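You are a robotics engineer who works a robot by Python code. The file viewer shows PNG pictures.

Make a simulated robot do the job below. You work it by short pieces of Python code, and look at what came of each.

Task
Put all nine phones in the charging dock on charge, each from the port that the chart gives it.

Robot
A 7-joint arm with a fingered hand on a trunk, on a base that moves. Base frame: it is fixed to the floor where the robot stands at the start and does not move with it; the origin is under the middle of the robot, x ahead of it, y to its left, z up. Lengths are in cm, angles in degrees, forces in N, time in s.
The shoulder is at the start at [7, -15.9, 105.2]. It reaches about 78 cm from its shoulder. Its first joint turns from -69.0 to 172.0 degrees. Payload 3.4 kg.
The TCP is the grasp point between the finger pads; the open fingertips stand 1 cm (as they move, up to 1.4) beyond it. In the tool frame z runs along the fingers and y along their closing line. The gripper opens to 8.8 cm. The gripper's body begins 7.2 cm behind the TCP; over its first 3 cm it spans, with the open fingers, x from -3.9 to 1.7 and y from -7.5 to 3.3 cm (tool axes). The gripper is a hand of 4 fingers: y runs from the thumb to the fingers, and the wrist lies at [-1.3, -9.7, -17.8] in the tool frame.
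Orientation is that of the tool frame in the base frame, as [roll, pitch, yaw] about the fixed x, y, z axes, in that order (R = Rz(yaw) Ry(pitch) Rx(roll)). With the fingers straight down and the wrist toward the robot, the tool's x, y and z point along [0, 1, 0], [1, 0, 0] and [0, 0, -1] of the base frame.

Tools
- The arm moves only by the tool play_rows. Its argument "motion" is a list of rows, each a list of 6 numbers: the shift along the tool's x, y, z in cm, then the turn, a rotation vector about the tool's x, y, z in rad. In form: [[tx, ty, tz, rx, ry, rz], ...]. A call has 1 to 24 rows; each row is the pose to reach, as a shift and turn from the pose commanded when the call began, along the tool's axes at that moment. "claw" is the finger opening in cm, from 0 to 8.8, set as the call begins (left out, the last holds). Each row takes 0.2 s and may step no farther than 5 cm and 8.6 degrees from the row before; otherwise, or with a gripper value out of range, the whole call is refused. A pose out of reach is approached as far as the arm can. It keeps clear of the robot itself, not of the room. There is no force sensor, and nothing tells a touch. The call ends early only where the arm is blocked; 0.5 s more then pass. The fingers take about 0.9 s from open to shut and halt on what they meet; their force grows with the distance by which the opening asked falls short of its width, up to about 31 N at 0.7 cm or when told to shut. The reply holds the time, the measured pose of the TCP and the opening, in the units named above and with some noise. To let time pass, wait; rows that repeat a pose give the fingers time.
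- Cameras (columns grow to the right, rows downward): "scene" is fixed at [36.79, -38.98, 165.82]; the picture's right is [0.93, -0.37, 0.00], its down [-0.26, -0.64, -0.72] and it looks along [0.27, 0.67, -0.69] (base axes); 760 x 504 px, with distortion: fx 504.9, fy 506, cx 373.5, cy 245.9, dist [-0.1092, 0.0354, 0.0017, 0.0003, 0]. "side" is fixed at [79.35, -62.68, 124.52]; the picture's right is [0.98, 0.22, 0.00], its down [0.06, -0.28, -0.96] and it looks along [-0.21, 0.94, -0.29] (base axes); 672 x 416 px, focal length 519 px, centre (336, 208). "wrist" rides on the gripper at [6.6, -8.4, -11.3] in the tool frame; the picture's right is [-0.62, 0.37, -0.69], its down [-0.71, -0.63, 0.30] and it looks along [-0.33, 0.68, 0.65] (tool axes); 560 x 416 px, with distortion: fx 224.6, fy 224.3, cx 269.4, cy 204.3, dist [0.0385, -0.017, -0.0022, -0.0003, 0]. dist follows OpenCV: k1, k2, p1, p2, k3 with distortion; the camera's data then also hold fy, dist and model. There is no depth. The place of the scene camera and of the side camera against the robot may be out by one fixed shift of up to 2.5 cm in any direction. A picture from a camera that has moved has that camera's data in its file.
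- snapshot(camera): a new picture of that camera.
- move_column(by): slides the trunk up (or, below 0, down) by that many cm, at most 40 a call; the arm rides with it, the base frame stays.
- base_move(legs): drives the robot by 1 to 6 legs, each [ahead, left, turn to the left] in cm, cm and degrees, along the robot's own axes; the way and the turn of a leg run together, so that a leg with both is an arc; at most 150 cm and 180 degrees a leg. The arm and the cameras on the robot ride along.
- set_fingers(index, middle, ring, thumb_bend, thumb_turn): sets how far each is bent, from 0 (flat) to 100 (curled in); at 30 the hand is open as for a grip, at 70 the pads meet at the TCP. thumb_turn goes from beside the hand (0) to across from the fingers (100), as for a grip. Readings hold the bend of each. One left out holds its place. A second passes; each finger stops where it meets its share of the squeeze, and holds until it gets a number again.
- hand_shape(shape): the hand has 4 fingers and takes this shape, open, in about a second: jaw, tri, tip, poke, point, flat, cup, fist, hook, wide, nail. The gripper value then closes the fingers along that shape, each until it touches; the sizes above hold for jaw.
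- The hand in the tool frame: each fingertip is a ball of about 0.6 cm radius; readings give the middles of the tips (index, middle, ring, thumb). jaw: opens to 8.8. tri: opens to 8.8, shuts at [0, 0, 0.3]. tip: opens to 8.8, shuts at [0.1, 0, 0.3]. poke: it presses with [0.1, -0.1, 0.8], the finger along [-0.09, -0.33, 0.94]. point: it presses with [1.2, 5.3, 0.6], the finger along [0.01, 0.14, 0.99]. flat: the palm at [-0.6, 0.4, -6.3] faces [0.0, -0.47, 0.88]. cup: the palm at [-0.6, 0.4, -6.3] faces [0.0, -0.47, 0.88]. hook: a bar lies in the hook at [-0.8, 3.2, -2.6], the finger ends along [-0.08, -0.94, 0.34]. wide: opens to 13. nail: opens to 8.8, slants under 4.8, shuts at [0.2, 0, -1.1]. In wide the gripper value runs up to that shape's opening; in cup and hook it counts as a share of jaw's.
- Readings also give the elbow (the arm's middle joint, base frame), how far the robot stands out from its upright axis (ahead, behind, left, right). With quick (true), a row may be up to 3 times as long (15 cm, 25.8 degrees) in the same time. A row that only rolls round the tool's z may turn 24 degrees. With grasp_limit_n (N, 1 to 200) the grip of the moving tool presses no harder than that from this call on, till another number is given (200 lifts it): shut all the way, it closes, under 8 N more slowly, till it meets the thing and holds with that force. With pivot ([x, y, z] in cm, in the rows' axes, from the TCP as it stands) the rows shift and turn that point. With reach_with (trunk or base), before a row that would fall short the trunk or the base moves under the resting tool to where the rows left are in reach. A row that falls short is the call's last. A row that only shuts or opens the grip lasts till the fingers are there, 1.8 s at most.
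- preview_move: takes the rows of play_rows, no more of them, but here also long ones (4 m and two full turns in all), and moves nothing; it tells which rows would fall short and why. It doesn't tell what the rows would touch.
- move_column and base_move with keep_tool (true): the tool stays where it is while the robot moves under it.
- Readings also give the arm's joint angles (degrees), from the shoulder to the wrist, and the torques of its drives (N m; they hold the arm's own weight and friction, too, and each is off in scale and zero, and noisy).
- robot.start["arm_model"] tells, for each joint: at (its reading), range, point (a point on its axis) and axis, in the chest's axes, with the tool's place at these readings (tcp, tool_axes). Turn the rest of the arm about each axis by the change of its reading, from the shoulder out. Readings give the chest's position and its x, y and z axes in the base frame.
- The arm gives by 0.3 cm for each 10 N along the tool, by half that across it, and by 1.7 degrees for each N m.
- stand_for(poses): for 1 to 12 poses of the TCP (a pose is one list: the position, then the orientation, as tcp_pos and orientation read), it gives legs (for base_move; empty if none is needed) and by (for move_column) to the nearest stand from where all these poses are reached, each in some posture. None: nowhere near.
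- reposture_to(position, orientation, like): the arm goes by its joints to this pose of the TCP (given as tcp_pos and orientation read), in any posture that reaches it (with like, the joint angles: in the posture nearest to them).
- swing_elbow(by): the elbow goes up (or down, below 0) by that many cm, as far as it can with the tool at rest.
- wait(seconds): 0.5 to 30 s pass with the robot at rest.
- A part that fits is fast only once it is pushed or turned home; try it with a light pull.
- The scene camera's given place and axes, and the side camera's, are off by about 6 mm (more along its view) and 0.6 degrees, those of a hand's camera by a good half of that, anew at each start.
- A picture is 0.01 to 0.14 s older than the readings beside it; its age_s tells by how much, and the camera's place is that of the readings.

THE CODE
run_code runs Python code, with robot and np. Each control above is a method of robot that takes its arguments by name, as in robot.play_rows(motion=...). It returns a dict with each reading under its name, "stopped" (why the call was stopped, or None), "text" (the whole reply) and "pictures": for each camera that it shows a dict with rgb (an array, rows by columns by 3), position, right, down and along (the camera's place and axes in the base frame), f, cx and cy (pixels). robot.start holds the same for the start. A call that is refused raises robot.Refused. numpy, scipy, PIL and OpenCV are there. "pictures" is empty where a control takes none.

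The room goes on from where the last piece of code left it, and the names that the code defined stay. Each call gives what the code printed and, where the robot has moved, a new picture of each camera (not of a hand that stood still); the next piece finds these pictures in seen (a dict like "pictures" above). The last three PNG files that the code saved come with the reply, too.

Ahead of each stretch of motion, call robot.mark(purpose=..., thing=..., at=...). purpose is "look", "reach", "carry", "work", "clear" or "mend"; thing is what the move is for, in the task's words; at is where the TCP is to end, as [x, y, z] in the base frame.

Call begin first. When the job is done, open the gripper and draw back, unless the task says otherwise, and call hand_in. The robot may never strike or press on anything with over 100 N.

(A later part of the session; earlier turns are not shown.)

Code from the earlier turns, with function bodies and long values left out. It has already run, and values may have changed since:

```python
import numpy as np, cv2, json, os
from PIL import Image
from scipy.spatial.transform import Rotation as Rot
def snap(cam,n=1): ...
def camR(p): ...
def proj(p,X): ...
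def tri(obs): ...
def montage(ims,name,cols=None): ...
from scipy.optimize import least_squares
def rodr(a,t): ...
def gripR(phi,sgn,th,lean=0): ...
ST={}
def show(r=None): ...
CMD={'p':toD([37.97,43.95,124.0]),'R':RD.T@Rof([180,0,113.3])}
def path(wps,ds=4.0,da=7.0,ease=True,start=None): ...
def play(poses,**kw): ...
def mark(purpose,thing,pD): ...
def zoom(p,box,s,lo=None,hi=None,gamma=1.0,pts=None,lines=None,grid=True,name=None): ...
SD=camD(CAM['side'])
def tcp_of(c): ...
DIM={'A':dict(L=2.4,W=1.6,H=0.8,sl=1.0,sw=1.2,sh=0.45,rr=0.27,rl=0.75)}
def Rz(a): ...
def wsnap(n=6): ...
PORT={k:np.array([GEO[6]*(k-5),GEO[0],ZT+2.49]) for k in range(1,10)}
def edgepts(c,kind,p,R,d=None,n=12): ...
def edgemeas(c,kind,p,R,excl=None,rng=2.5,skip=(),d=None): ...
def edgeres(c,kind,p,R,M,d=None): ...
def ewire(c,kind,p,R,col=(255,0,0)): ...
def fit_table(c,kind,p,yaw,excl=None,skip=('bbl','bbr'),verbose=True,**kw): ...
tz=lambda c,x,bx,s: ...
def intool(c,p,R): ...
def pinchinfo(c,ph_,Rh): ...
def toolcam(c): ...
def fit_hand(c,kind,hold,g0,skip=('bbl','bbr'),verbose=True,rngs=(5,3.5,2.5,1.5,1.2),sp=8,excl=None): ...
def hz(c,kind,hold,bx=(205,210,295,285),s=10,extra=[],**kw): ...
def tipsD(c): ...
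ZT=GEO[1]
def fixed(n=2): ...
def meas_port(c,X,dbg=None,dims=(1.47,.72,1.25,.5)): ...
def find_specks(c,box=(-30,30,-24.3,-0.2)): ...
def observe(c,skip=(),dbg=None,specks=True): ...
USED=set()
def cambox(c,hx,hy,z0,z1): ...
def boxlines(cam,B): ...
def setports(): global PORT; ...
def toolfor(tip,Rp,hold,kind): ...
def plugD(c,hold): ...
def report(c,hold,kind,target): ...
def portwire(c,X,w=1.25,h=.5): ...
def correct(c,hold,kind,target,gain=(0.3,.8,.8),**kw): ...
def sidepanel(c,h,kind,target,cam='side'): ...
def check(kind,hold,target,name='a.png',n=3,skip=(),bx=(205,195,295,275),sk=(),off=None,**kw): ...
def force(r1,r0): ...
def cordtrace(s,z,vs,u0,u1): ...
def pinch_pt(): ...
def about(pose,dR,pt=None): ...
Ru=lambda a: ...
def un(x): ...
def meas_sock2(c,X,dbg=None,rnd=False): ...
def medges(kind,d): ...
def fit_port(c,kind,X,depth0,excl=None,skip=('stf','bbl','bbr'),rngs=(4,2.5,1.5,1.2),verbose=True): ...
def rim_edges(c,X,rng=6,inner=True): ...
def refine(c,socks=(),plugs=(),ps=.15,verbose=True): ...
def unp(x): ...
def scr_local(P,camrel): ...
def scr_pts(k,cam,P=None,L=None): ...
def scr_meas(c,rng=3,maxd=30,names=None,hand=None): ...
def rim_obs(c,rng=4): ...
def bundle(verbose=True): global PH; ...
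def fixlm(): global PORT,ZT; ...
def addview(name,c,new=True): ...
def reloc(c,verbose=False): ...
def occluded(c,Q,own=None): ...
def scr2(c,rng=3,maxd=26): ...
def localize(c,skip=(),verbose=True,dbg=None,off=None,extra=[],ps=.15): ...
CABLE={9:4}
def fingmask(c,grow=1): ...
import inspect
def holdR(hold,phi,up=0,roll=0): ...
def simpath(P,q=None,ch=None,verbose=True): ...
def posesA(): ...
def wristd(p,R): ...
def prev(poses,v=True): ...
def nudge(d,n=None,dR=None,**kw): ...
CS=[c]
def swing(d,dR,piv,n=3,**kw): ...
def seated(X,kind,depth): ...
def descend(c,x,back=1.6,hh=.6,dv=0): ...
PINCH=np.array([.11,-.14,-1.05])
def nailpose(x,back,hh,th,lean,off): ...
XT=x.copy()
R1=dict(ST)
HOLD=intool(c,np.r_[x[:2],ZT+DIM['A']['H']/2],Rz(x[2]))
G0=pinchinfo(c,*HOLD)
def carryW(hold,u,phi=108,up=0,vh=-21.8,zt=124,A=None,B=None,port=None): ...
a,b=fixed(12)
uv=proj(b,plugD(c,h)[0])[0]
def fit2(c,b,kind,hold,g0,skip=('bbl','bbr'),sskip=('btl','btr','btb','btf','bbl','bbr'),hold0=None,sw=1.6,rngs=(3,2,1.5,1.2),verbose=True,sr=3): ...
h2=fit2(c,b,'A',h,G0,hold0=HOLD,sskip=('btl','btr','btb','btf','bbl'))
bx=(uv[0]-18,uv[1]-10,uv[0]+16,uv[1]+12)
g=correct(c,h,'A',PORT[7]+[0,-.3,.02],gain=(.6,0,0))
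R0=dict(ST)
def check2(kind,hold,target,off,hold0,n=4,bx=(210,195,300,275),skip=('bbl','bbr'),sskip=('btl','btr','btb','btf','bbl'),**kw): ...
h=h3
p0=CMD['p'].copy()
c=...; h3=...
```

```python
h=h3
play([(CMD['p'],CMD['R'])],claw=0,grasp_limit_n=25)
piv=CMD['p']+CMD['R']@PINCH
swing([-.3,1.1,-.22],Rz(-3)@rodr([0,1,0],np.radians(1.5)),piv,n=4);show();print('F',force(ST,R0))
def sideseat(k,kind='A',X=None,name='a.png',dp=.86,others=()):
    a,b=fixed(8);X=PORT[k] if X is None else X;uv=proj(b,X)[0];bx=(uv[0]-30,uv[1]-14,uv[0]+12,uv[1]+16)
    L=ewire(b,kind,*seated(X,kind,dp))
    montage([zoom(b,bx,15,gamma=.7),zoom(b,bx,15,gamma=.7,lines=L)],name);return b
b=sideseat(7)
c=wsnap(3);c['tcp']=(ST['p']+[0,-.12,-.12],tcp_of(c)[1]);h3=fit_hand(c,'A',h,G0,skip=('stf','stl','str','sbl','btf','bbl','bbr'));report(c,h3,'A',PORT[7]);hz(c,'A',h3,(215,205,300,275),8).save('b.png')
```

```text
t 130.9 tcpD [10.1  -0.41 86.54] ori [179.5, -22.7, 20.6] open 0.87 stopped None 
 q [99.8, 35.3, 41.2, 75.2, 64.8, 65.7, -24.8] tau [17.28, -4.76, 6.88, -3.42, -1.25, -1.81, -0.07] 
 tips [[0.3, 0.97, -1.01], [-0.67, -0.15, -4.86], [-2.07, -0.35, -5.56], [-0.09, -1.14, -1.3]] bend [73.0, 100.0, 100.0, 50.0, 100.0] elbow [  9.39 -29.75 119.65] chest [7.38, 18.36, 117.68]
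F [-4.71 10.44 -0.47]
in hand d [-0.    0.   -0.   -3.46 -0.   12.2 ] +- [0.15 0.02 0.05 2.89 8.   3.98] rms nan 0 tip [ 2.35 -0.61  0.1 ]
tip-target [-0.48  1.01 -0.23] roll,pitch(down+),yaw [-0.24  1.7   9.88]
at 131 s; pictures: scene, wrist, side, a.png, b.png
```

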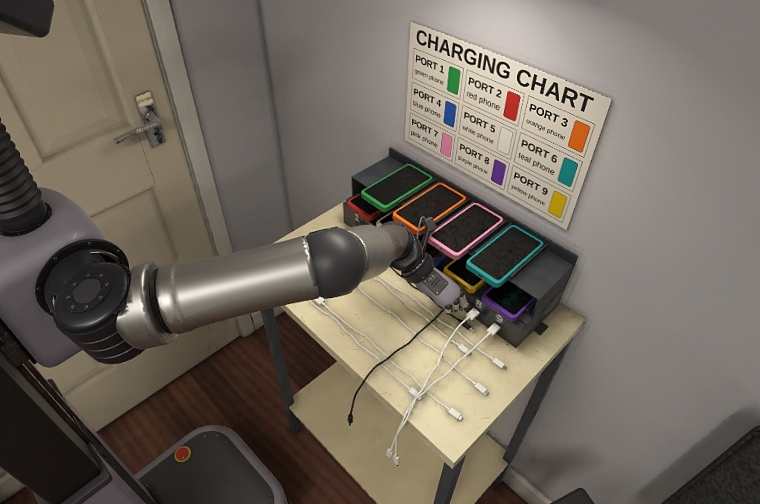

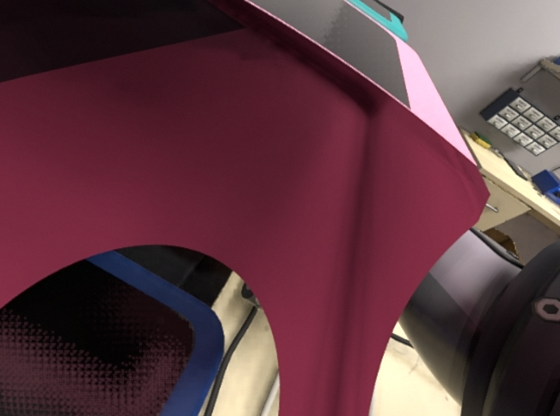

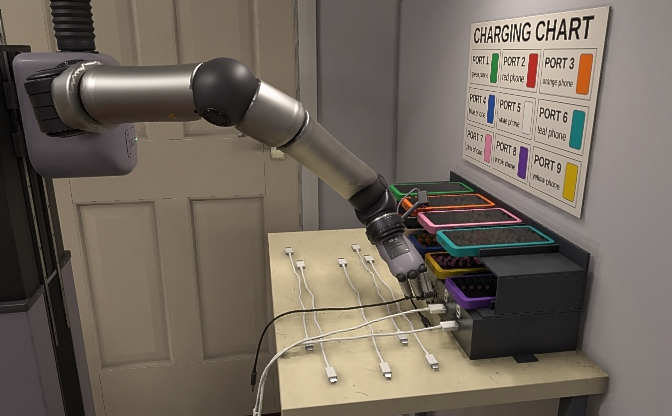

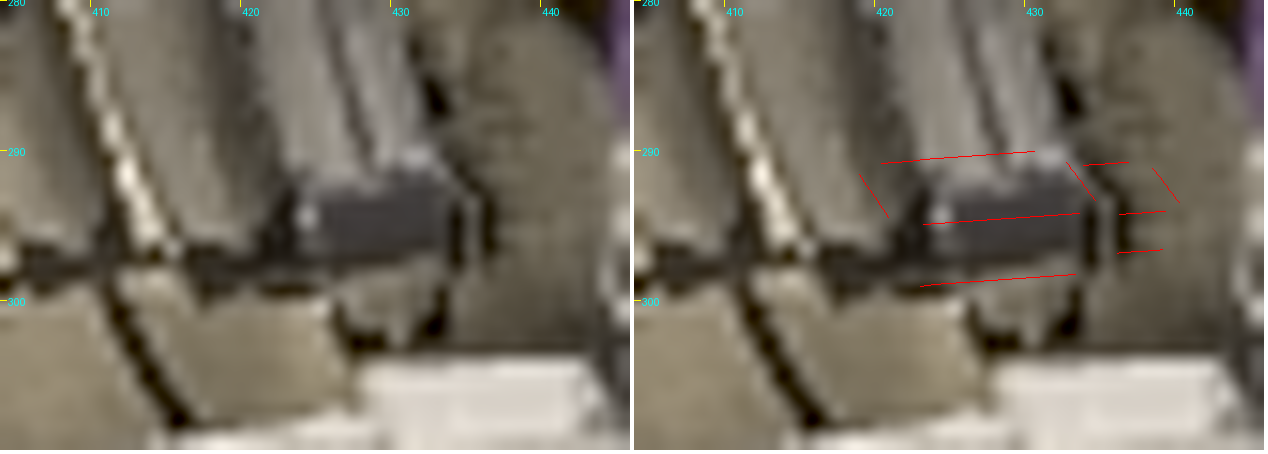

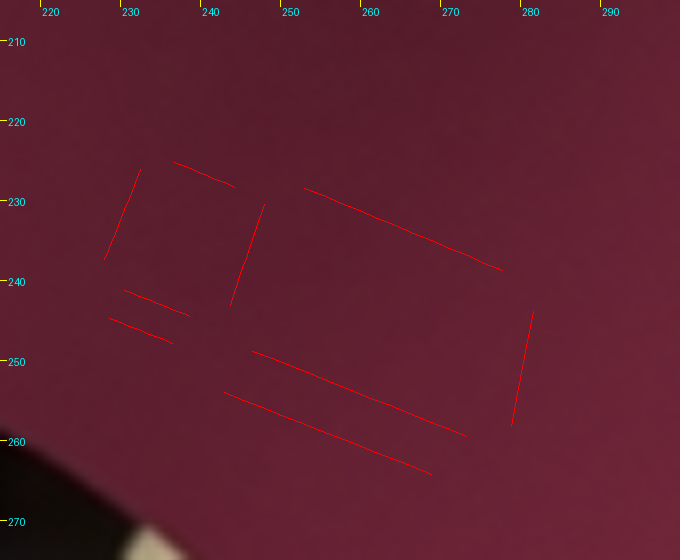

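```python
pA=ST['p'].copy()
nudge([-.1,.45,-.1],n=2);show();print('F',force(ST,R0),'adv',ST['p']-pA)
b1=b;b=sideseat(7)
for q in(b1,b): print(q['avg'][294:297,430:440].mean((0,2)).round())
```

```text
t 131.8 tcpD [10.09 -0.37 86.49] ori [179.6, -22.9, 20.5] open 0.92 stopped None 
 q [99.3, 34.9, 41.3, 74.1, 65.1, 65.4, -25.2] tau [18.41, -4.46, 6.8, -4.81, -1.87, -2.21, 0.02] 
 tips [[0.3, 0.97, -1.01], [-0.67, -0.15, -4.86], [-2.07, -0.35, -5.56], [0.04, -1.22, -1.31]] bend [74.0, 100.0, 100.0, 50.0, 100.0] elbow [  9.35 -30.13 119.48] chest [7.17, 18.27, 117.68]
F [-2.67 15.85 -1.84] adv [-0.01  0.04 -0.05]
[31. 31. 30. 33.  7. 50.  7. 39. 56. 68.]
[31. 32. 31. 32. 17. 52. 20. 44. 59. 68.]
at 132 s; pictures: scene, wrist, side, a.png
```

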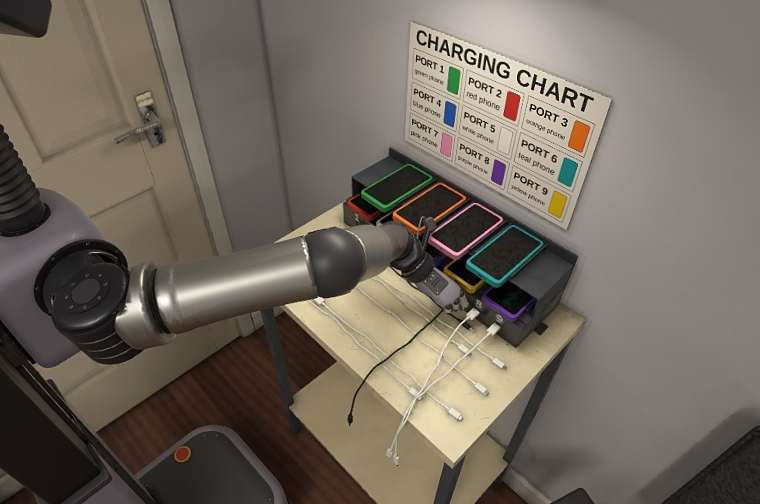

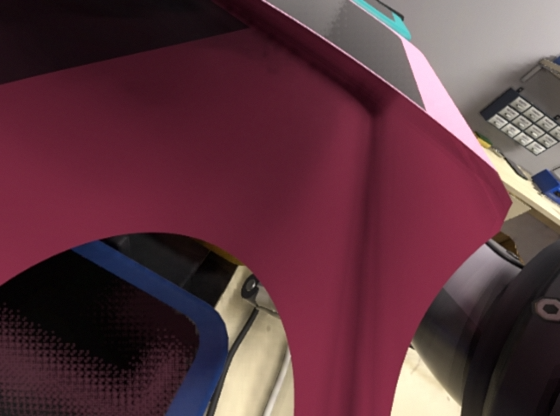

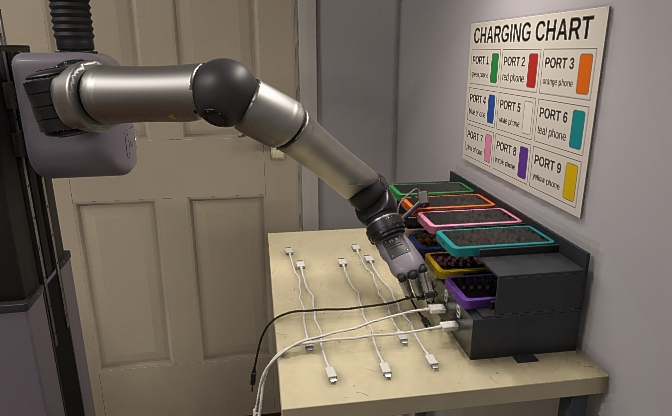

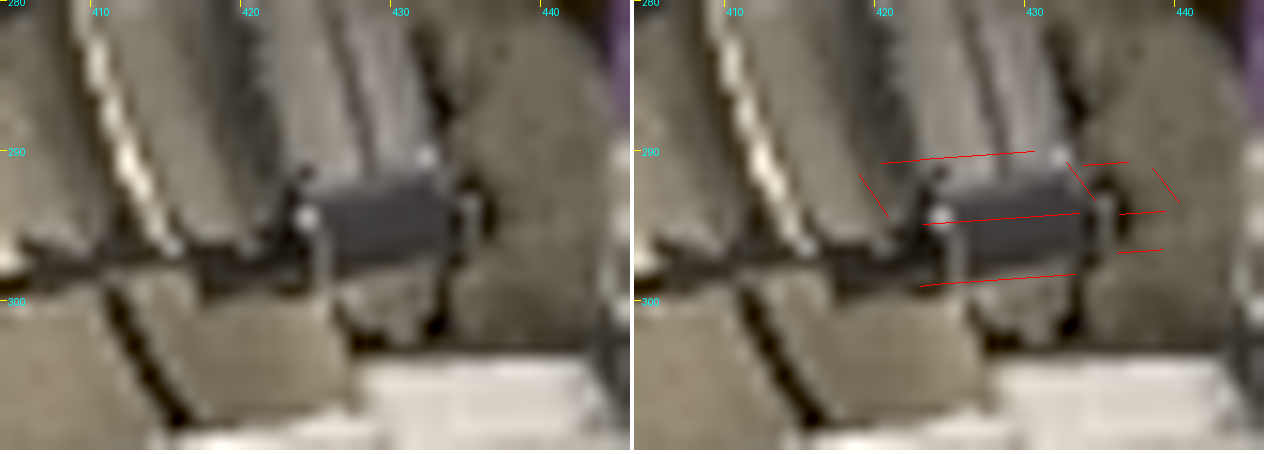

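```python
piv=CMD['p']+CMD['R']@PINCH;pA=ST['p'].copy()
swing([.35,-1.2,.27],Rz(3),piv,n=4);show();print('F',force(ST,R0),'adv',ST['p']-pA)
b1=b;b=sideseat(7)
for q in(b1,b): print(q['avg'][294:297,430:440].mean((0,2)).round())
```

```text
t 133.2 tcpD [10.21 -0.66 86.49] ori [179.8, -22.7, 24.0] open 0.95 stopped None 
 q [101.4, 37.7, 40.0, 79.0, 62.0, 63.6, -25.2] tau [16.71, -0.87, 4.22, -3.44, -0.91, 0.16, -0.01] 
 tips [[0.42, 0.98, -1.09], [-0.64, -0.26, -5.0], [-2.07, -0.35, -5.56], [0.36, -1.28, -1.25]] bend [74.0, 100.0, 100.0, 50.0, 100.0] elbow [ 10.34 -30.73 120.18] chest [7.37, 18.66, 117.7]
F [0.18 1.49 3.55] adv [ 0.12 -0.29  0.  ]
[31. 32. 31. 32. 17. 52. 20. 44. 59. 68.]
[28. 25. 24. 23. 21. 21. 28. 32. 57. 68.]
at 133 s; pictures: scene, wrist, side, a.png
```

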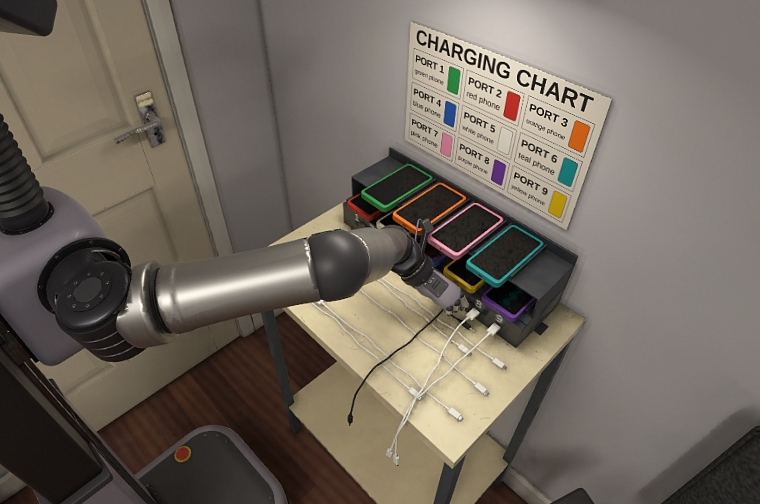

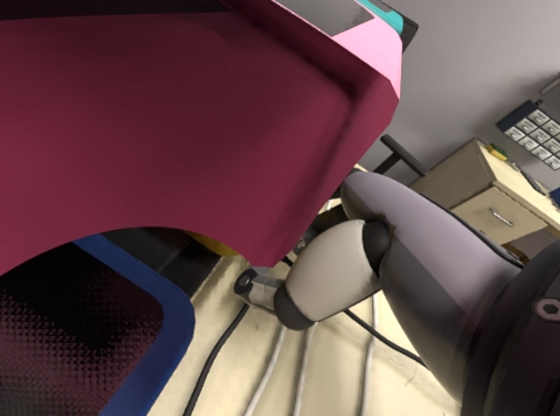

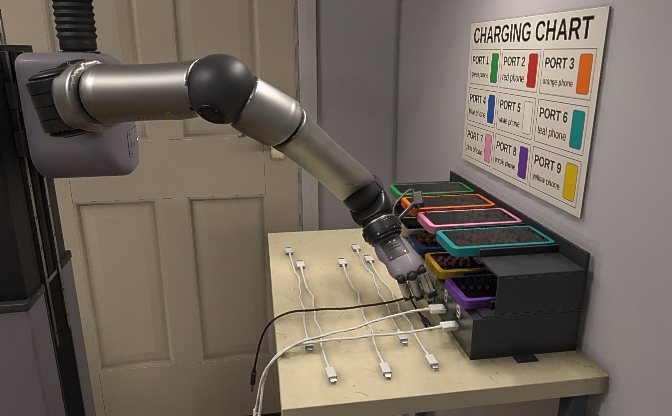

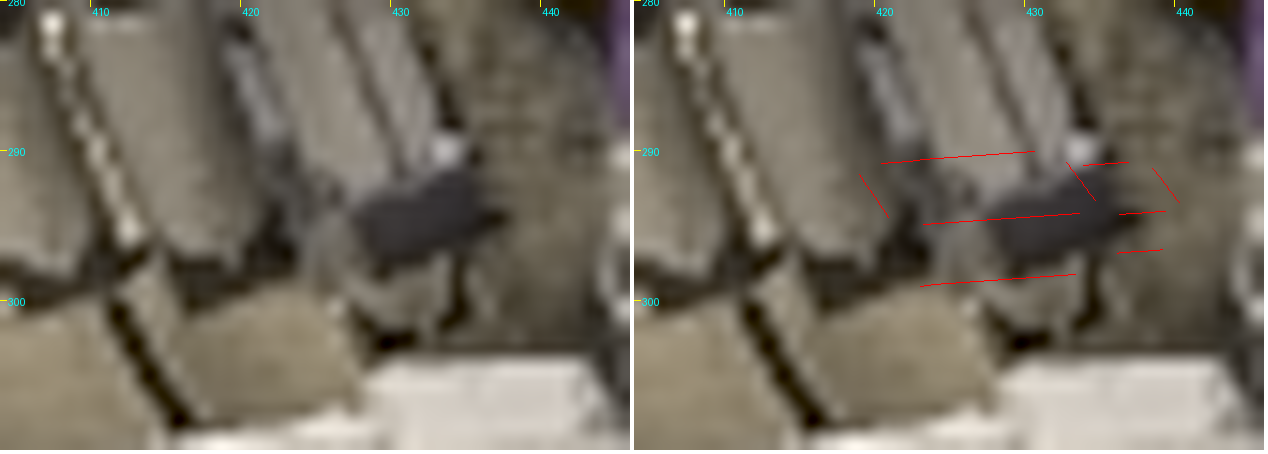

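```python
p0,R0_=CMD['p'].copy(),CMD['R'].copy()
mark('clear','USB-A plug in port 7',p0+[0,-2.6,1.8])
play([(p0+[0,.05,0],R0_)],claw=2.3,grasp_limit_n=14)
play([(p0+[0,-.4,.4],R0_),(p0+[0,-1.4,1.2],R0_),(p0+[0,-2.6,1.8],R0_)]);show()
c=localize(wsnap(6),off=np.array([0,-.1,-.15]));SK=('stf','stl','str','sbl','bbl','bbr')
L=[];pts=[]
for k in(7,8,9):
    x_,p_=fit_port(c,'A',PORT[k],.8,fingmask(c),skip=SK);L+=ewire(c,'A',*p_);pts+=[m[2] for m in c['M']]
uv=proj(c,PORT[7])[0];zoom(c,(uv[0]-25,uv[1]-90,uv[0]+105,uv[1]+45),6,gamma=.7,lines=L,pts=pts,name='b.png');b=sideseat(7)
```

```text
t 135.9 tcpD [10.16 -3.28 88.32] ori [179.9, -22.8, 23.9] open 2.32 stopped None 
 q [106.8, 42.0, 38.2, 88.8, 59.7, 66.8, -22.2] tau [13.93, -1.16, 3.75, -2.07, -0.35, 0.33, -0.14] 
 tips [[0.21, 1.87, -0.98], [-0.65, -0.3, -4.04], [-2.03, -0.63, -4.66], [0.22, -1.86, -1.09]] bend [70.0, 93.0, 95.0, 50.0, 100.0] elbow [ 12.26 -32.19 121.92] chest [7.52, 18.61, 117.72]
loc +- [0.01 0.02 0.01] pts 0/2 edges 28/28 | tcp [10.14 -3.38 88.12] off [ 0.02 -0.09 -0.2 ] [0.3  0.22 0.36]
depth,du,dz,roll,pitch,yaw [ 0.82 -0.04 -0.01  3.01  0.18 -1.51] +- [0.03 0.03 0.03 1.33 4.29 2.78] rms 0.26 9
depth,du,dz,roll,pitch,yaw [ 0.82 -0.05 -0.01 -0.76  0.92 -1.66] +- [0.02 0.05 0.03 1.04 2.19 1.94] rms 0.14 10
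depth,du,dz,roll,pitch,yaw [ 0.85 -0.03 -0.01 -2.51 -0.57 -0.83] +- [0.03 0.04 0.03 0.99 2.81 3.68] rms 0.12 8
at 136 s; pictures: scene, wrist, side, b.png, a.png
```

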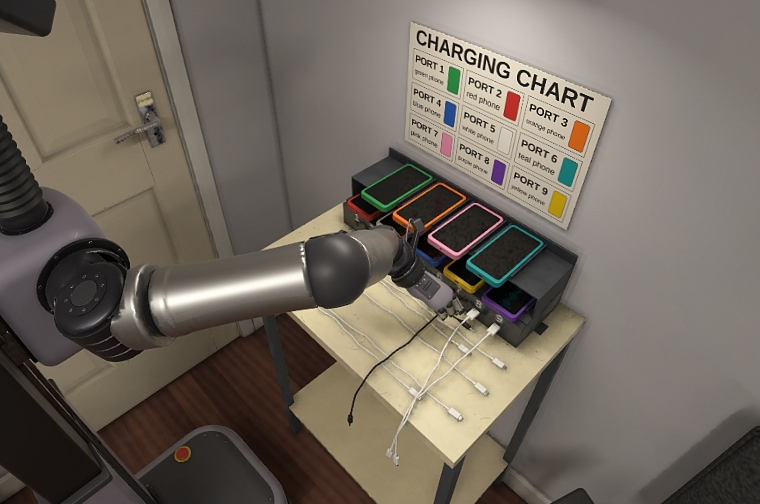

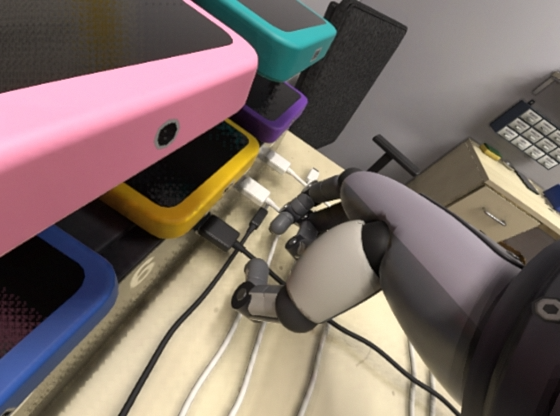

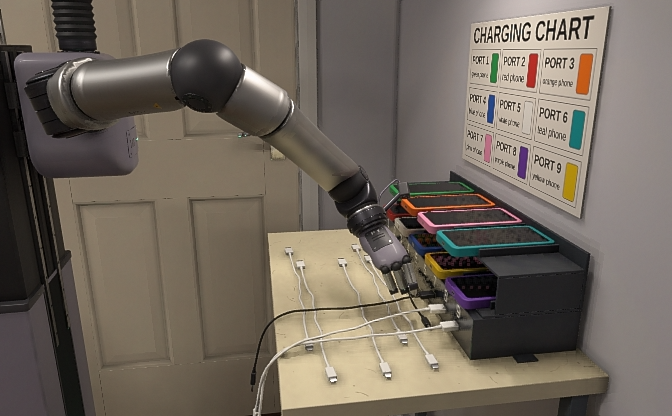

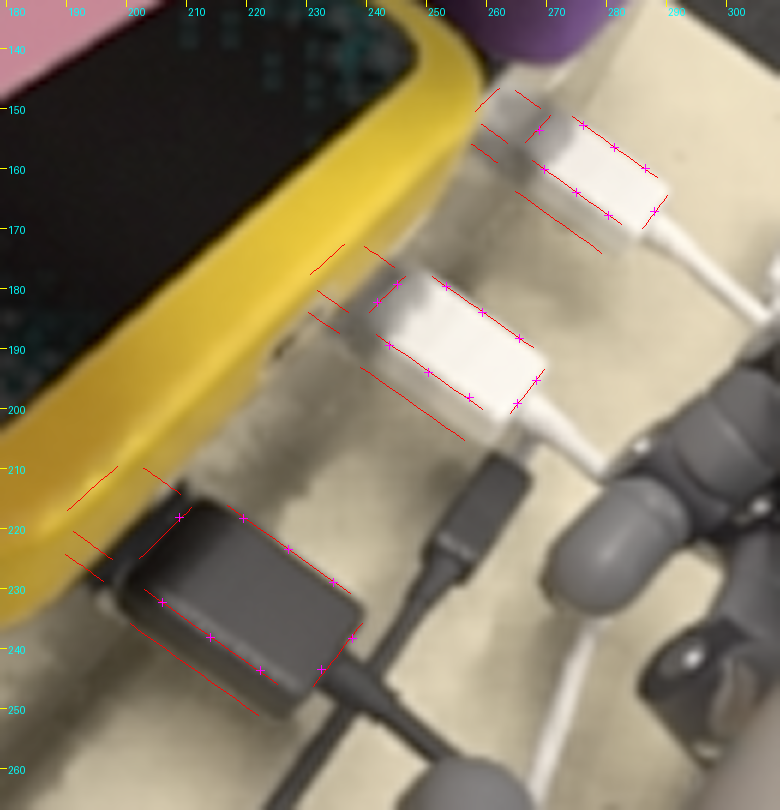

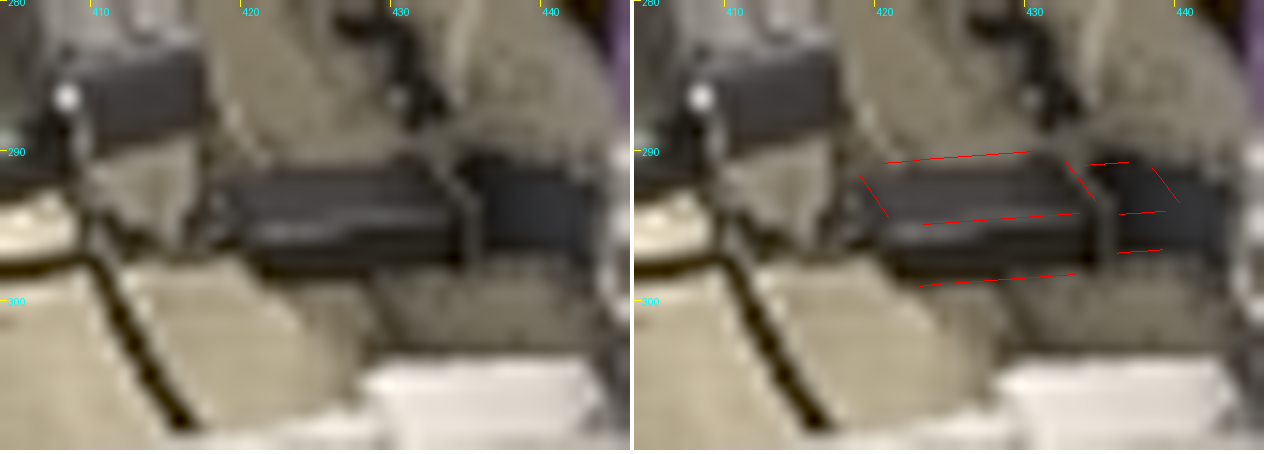

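```python
USED.add(7);CABLE[7]=6
a,b=fixed(10);ims=[]
Bx=cambox(c,.9,.9,-2.9,-.6)
for q,s_ in((a,13),(b,13)):
    uv=proj(q,c['position'])[0];bx=(uv[0]-26,uv[1]-24,uv[0]+20,uv[1]+12)
    ims+=[zoom(q,bx,s_,gamma=.7,pts=[uv]),zoom(q,bx,s_,gamma=.7,lines=boxlines(q,Bx),pts=[uv])]
montage(ims,'a.png',2);print(c['position'],camR(c))
```

```text
[  2.1   -2.08 100.63] [[ 0.41 -0.6   0.69]
 [-0.82 -0.57 -0.01]
 [ 0.4  -0.57 -0.72]]
at 136 s; pictures: a.png
```

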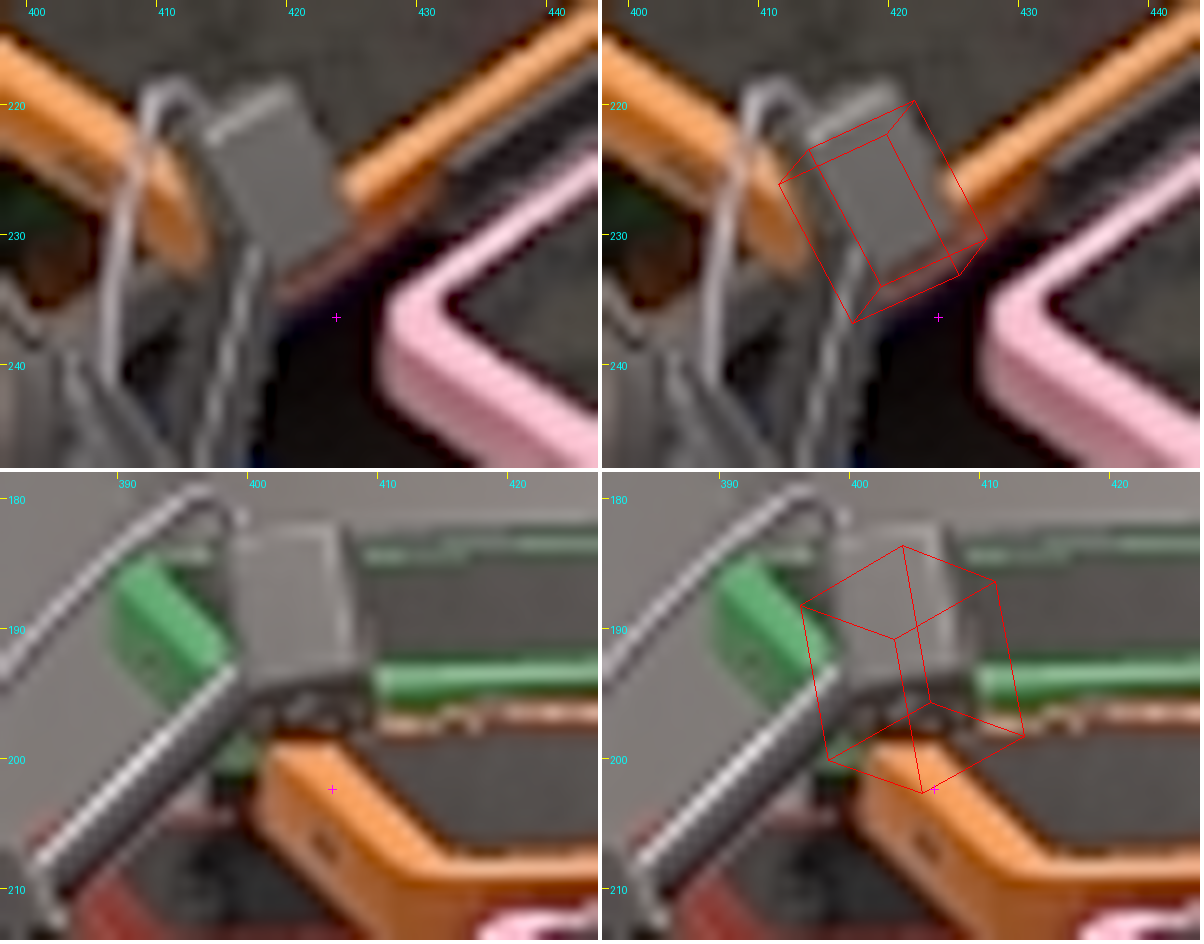

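```python
def hover(Apos,yaw,port,via,th=25,back=1.7,hh=2.6,lean=1.5,col='white',claw=2.3):
    x=np.r_[Apos,yaw];hov=nailpose(x,back,hh,th,lean,np.array([-.12,-.15,0]))
    P=path(via+[(hov[0]+[1.5,0,2.8],hov[1]),hov],ds=4,da=7);r=prev(P)
    if not r['text'].startswith('every'): return None,None
    mark('reach','USB-A plug of a %s cable, for port %d'%(col,port),nailpose(x,back,.6,th,lean,np.zeros(3))[0])
    play(P,claw=claw);show();c=localize(wsnap(4),off=np.array([-.15,-.2,.05]));x=fit_table(c,'A',Apos,yaw,fingmask(c),rngs=(7,5,3.5,2.5,1.5,1.2));print(tipsD(c))
    uv=proj(c,np.r_[x[:2],ZT])[0];tz(c,x,(uv[0]-35,uv[1]-35,uv[0]+55,uv[1]+40),8).save('a.png');return c,x
c,x=hover((-18.97,-20.88),182.5,6,[((7,-8,93),gripR(108,1,24)),((-5,-15,95),gripR(150,1,25))])
```

```text
every row is in reach
t 140.2 tcpD [-17.33 -20.44  86.66] ori [178.6, -25.2, 114.5] open 2.32 stopped None 
 q [104.6, 47.3, 37.8, 130.8, 7.6, 42.6, -43.1] tau [9.69, -1.32, 4.18, 0.01, -0.26, 0.15, -0.13] 
 tips [[0.21, 1.87, -0.98], [-0.65, -0.3, -4.04], [-2.03, -0.63, -4.66], [0.22, -1.86, -1.09]] bend [70.0, 93.0, 95.0, 50.0, 100.0] elbow [ 14.53 -33.63 120.75] chest [7.49, 18.62, 117.69]
loc +- [0.03 0.02 0.03] pts 15/15 edges 0/0 | tcp [-17.21 -20.53  86.5 ] off [0.22 0.03 0.08] [-0.22  0.23 -0.01]
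plug on table [-18.9  -20.84 183.37] +- [0.01 0.01 0.55] rms 0.30 15
[[-17.06 -18.67   2.62]
 [-16.86 -22.4    2.64]]
at 140 s; pictures: scene, wrist, side, a.png
```

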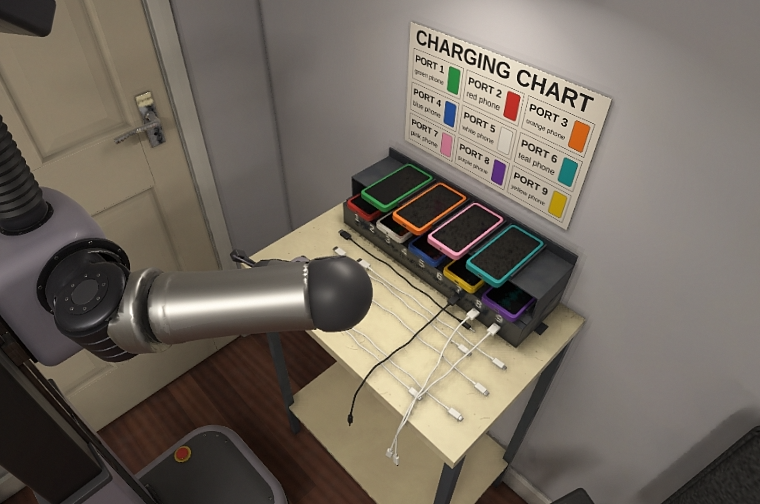

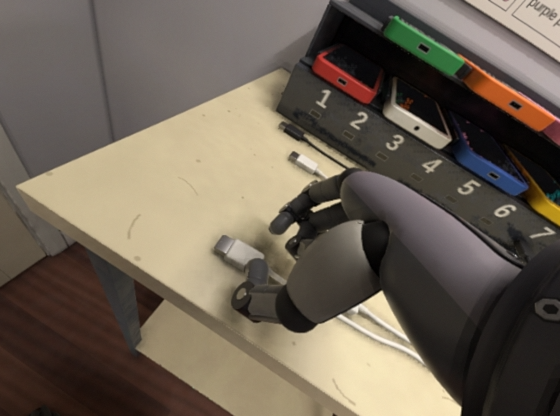

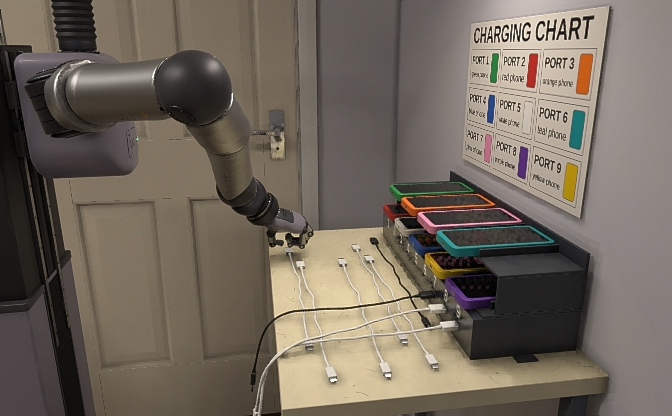

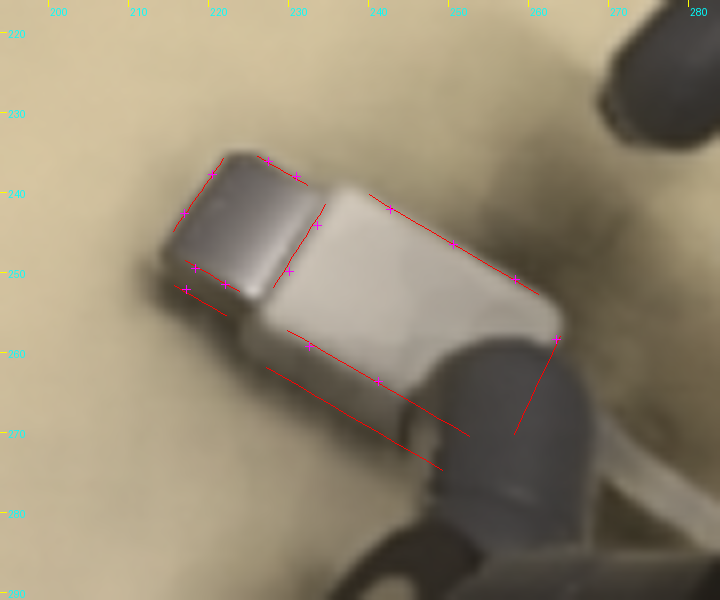

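```python
def pick(c,x,back=1.7,hh=.6,dv=.12):
    global XT,R1,HOLD,G0
    XT=x.copy();R1=dict(ST)
    play(descend(c,x,back,hh,dv));F=force(ST,R1);c=localize(wsnap(3),off=c['off']);tp=tipsD(c);print('F',F,'tips',tp)
    if tp[:,2].mean()>.74 and F[2]>-2.5:
        nudge([0,0,.58-tp[:,2].mean()]);print('F',force(ST,R1))
    play([(CMD['p'],CMD['R'])],claw=0,grasp_limit_n=7);show();print('F',force(ST,R1))
    c=localize(wsnap(4),off=c['off']);x=fit_table(c,'A',XT+[0,-.15,0],XT[2],fingmask(c),rngs=(5,3.5,2.5,1.5,1.2));print(tipsD(c))
    HOLD=intool(c,np.r_[x[:2],ZT+DIM['A']['H']/2],Rz(x[2]));G0=pinchinfo(c,*HOLD);print(G0)
    tz(c,x,(210,200,300,275),8).save('a.png');return c,x
c,x=pick(c,x)
```

```text
move [-0.24 -0.09 -2.03] yaw 0.27387912461676933
loc +- [0.02 0.02 0.03] pts 14/14 edges 0/0 | tcp [-17.63 -20.69  84.46] off [ 0.04 -0.04  0.07] [ 0.08 -0.03  0.17]
F [ 1.71 -1.54  0.33] tips [[-17.5  -18.84   0.59]
 [-17.28 -22.44   0.68]]
t 142.3 tcpD [-17.64 -20.5   84.6 ] ori [178.3, -25.0, 115.2] open 1.37 stopped None 
 q [99.8, 45.5, 38.7, 128.2, 3.5, 43.5, -41.1] tau [8.93, -1.16, 3.08, 0.19, -0.2, 0.03, -0.18] 
 tips [[0.19, 1.15, -0.98], [-0.65, -0.3, -4.04], [-2.03, -0.63, -4.66], [0.21, -1.48, -1.15]] bend [73.0, 93.0, 95.0, 50.0, 100.0] elbow [ 13.8  -32.61 118.83] chest [7.39, 18.65, 117.77]
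F [ 0.55 -1.   -1.32]
loc +- [0.02 0.02 0.03] pts 14/14 edges 0/0 | tcp [-17.65 -20.63  84.45] off [0.02 0.02 0.06] [ 0.1  -0.07  0.14]
plug on table [-18.93 -20.94 183.5 ] +- [0.   0.01 0.51] rms 0.21 17
[[-17.47 -19.5    0.55]
 [-17.28 -22.13   0.64]]
[[-1.55 -1.35  0.18]
 [-1.58  1.29  0.27]]
at 142 s; pictures: scene, wrist, side, a.png
```

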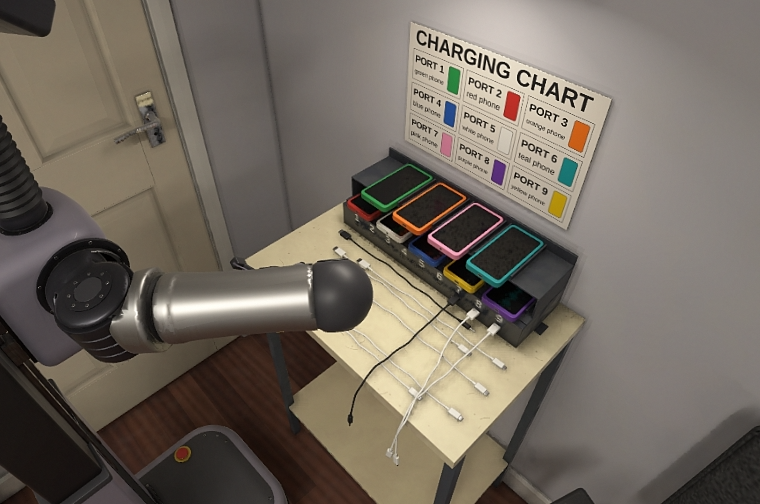

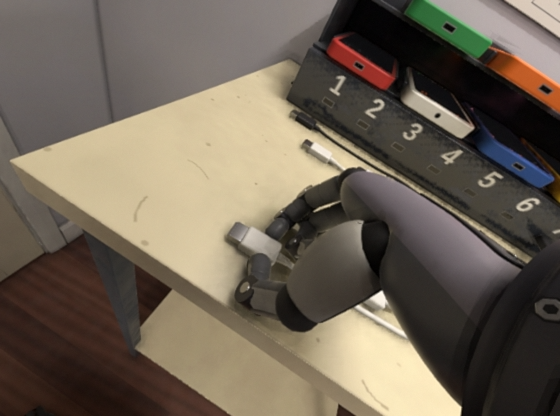

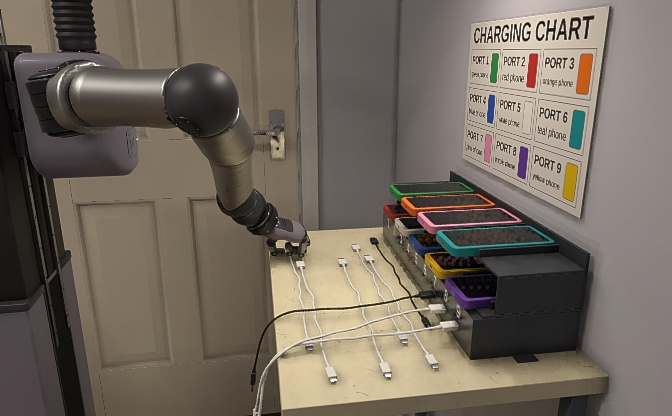

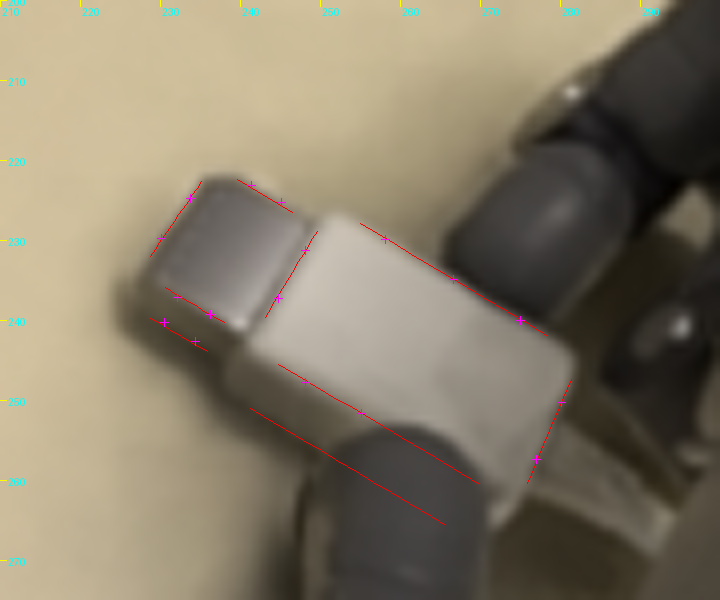

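```python
def carry(port,W,tops=((102,-3,-23),(106,-3,-22.6),(98,-6,-22.6),(110,-6,-22.6),(106,-3,-22),(106,-8,-21.5)),du=-1.5,zt=121,col='white'):
    global G0,HOLD
    p0=CMD['p'].copy();u=PORT[port][0]
    for phi,up,vh in tops:
        P=path([(p0+[0,0,2.5],CMD['R'])]+W+[((u+du,vh,zt),holdR(HOLD,phi,up))],ds=3.6,da=6.5);P2=path([((u-1,vh,106),holdR(HOLD,94,-2))],ds=3.6,start=P[-1]);r=prev(P+P2)
        if r['text'].startswith('every'): break
    else: return None,None
    print(phi,up,vh,len(P))
    mark('carry','USB-A plug of a %s cable, to port %d'%(col,port),toolfor(PORT[port]+[0,-1.7,0],Rz(90),HOLD,'A')[0])
    play([(p0+[0,0,.05],CMD['R']),(p0+[0,0,.4],CMD['R'])]+P,claw=0,grasp_limit_n=14);show()
    c=wsnap(1);c['tcp']=tcp_of(c);h=fit_hand(c,'A',HOLD,G0);hz(c,'A',h,(210,200,300,275),7).save('a.png');return c,h
c,h=carry(6,[((-19,-18.5,97),holdR(HOLD,183,5)),((-17,-16.5,108),holdR(HOLD,168,10)),((-6,-16,117.5),holdR(HOLD,135,8))])
```

```text
every row is in reach
102 -3 -23 18
t 146.9 tcpD [  3.6  -23.11 120.93] ori [178.4, -22.1, 33.9] open 1.1 stopped None 
 q [160.1, 65.4, 59.1, 131.5, 89.3, 114.5, -44.1] tau [5.66, -5.7, 3.4, -3.67, -0.37, 0.15, -0.13] 
 tips [[0.21, 0.98, -1.0], [-0.67, -0.2, -4.94], [-2.06, -0.43, -5.52], [0.22, -1.34, -1.16]] bend [73.0, 100.0, 100.0, 50.0, 100.0] elbow [ 19.58 -47.62 130.14] chest [7.37, 18.59, 117.75]
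in hand d [ 0.02  0.   -0.01 -4.37 -0.95 -5.79] +- [0.01 0.02 0.03 1.51 2.06 1.33] rms 0.52 15 tip [2.4  0.03 0.13]
at 147 s; pictures: scene, wrist, side, a.png
```

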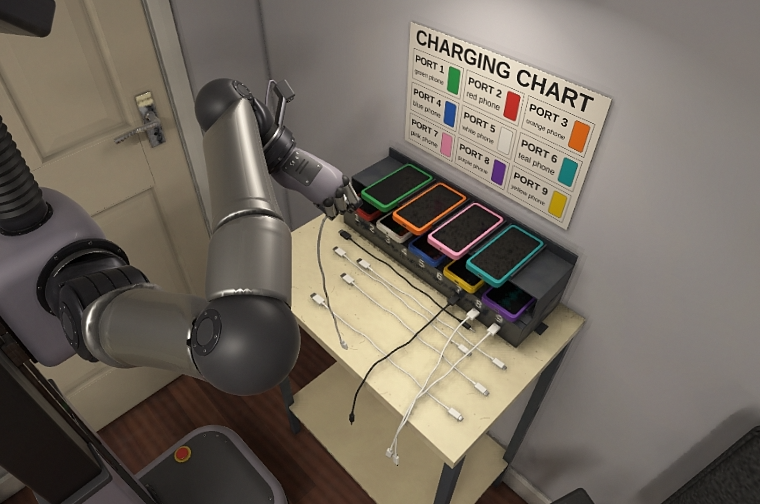

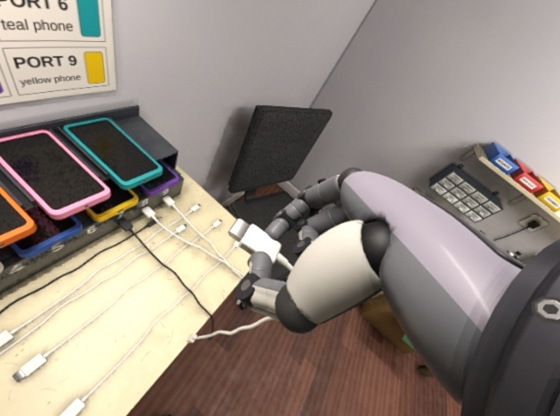

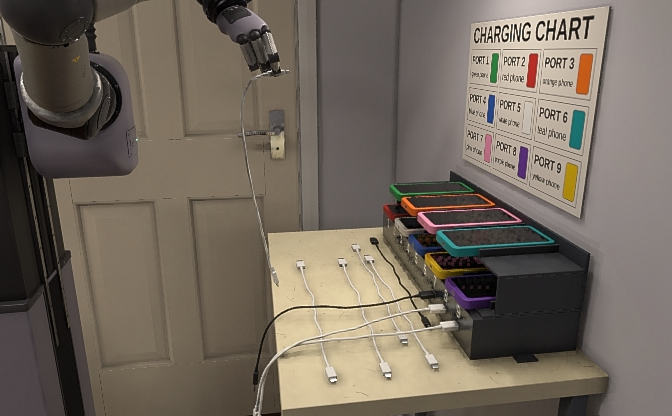

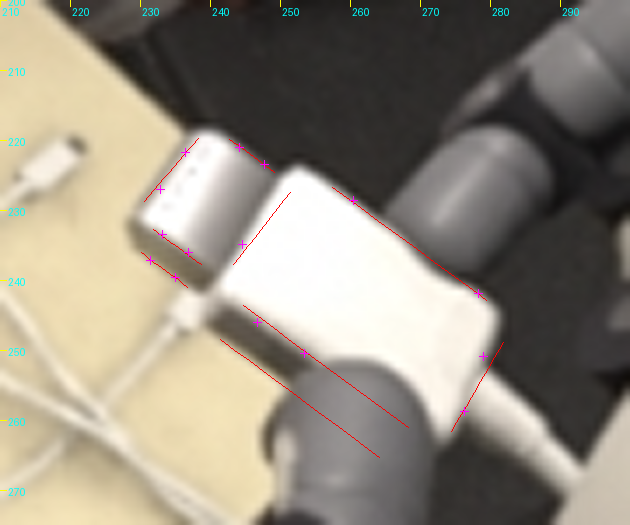

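```python
import time
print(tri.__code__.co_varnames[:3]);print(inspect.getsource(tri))
ims=[]
for i in range(4):
    s=snap('side',1);ims.append(zoom(s,(215,200,315,330),3));print(s.get('age_s'),s.get('t'));time.sleep(.15)
montage(ims,'a.png')
```

```text
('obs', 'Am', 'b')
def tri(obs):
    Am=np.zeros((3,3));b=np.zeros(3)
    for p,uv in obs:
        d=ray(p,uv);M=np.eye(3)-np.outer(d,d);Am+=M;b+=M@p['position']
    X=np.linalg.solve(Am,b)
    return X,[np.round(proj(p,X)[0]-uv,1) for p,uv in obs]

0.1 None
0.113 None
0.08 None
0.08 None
at 150 s; pictures: a.png
```

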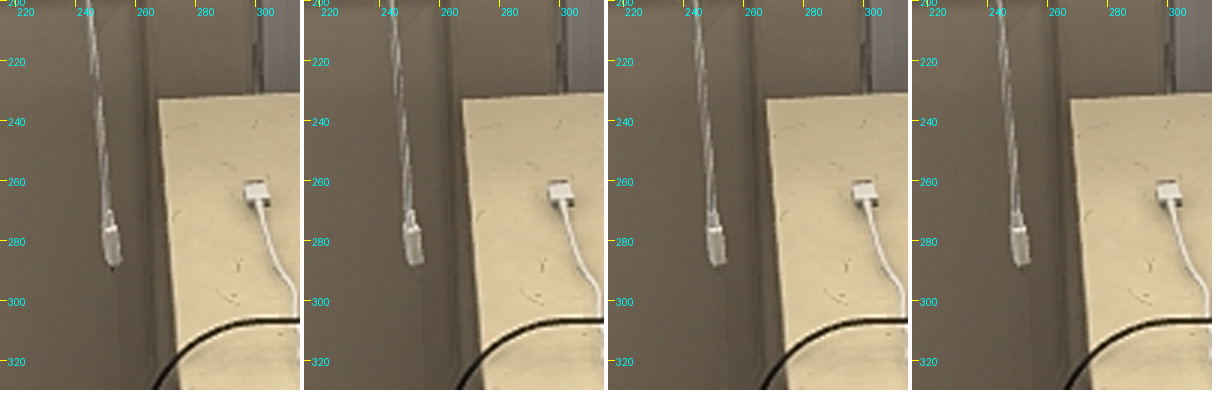

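```python
def toport(port,h,vh=-23):
    u=PORT[port][0]
    # roll from the table pose, the rest from the fit
    e=Rot.from_matrix(HOLD[1].T@h[1]).as_rotvec();e[0]*=.15;hh=(h[0],HOLD[1]@Rot.from_rotvec(e).as_matrix())
    pre=toolfor(PORT[port]+[0.05,-2.0,0.25],Rz(90),hh,'A')
    P=path([((u-1,vh,108),holdR(HOLD,94,-2)),((u-.5,-18.5,97),holdR(hh,90,0)),((u,-9.5,89.5),holdR(hh,90,0)),pre],ds=3.3,da=6);r=prev(P)
    if not r['text'].startswith('every'): return None,None
    play(P);show()
    return check2('A',hh,PORT[port],np.array([0,-.15,-.12]),HOLD)
c,h=toport(6,h)
```

```text
every row is in reach
t 154.5 tcpD [ 5.12 -3.41 87.15] ori [179.1, -23.9, 27.3] open 0.98 stopped None 
 q [102.4, 38.4, 43.0, 91.0, 55.9, 70.7, -17.8] tau [13.6, -1.16, 4.09, -2.3, -0.36, 0.25, -0.17] 
 tips [[0.32, 0.96, -1.0], [-0.67, -0.2, -4.94], [-2.06, -0.43, -5.52], [0.23, -1.39, -1.24]] bend [73.0, 100.0, 100.0, 50.0, 100.0] elbow [ 10.99 -30.97 120.46] chest [7.5, 18.49, 117.79]
loc +- [0.01 0.02 0.02] pts 2/4 edges 37/37 | tcp [ 5.18 -3.54 86.98] off [-0.07  0.01  0.12] [-0.07 -0.03  0.16]
in hand d [-0.02  0.    0.04 -2.89 -4.13  6.32] +- [0.01 0.02 0.04 1.78 1.69 1.21] rms 0.22 15 tip [ 2.56 -0.28 -0.  ]
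tip-target [-0.35 -1.92  0.55] roll,pitch(down+),yaw [-3.14 -3.89  6.6 ]
joint d [-0.01  0.06  0.08 -0.86 -4.18  0.28] side res [('stl', 0.34), ('bbr', -0.15), ('bbr', -0.02), ('str', 0.16), ('sbr', -0.29), ('stf', 0.46)]
tip-target [-0.29 -1.92  0.48] roll,pitch(down+),yaw [-0.18 -3.19  6.22]
same hold: tip-target [-0.03 -1.99  0.37] roll,pitch(down+),yaw [-0.03  0.07  0.16]
at 155 s; pictures: scene, wrist, side, a.png
```

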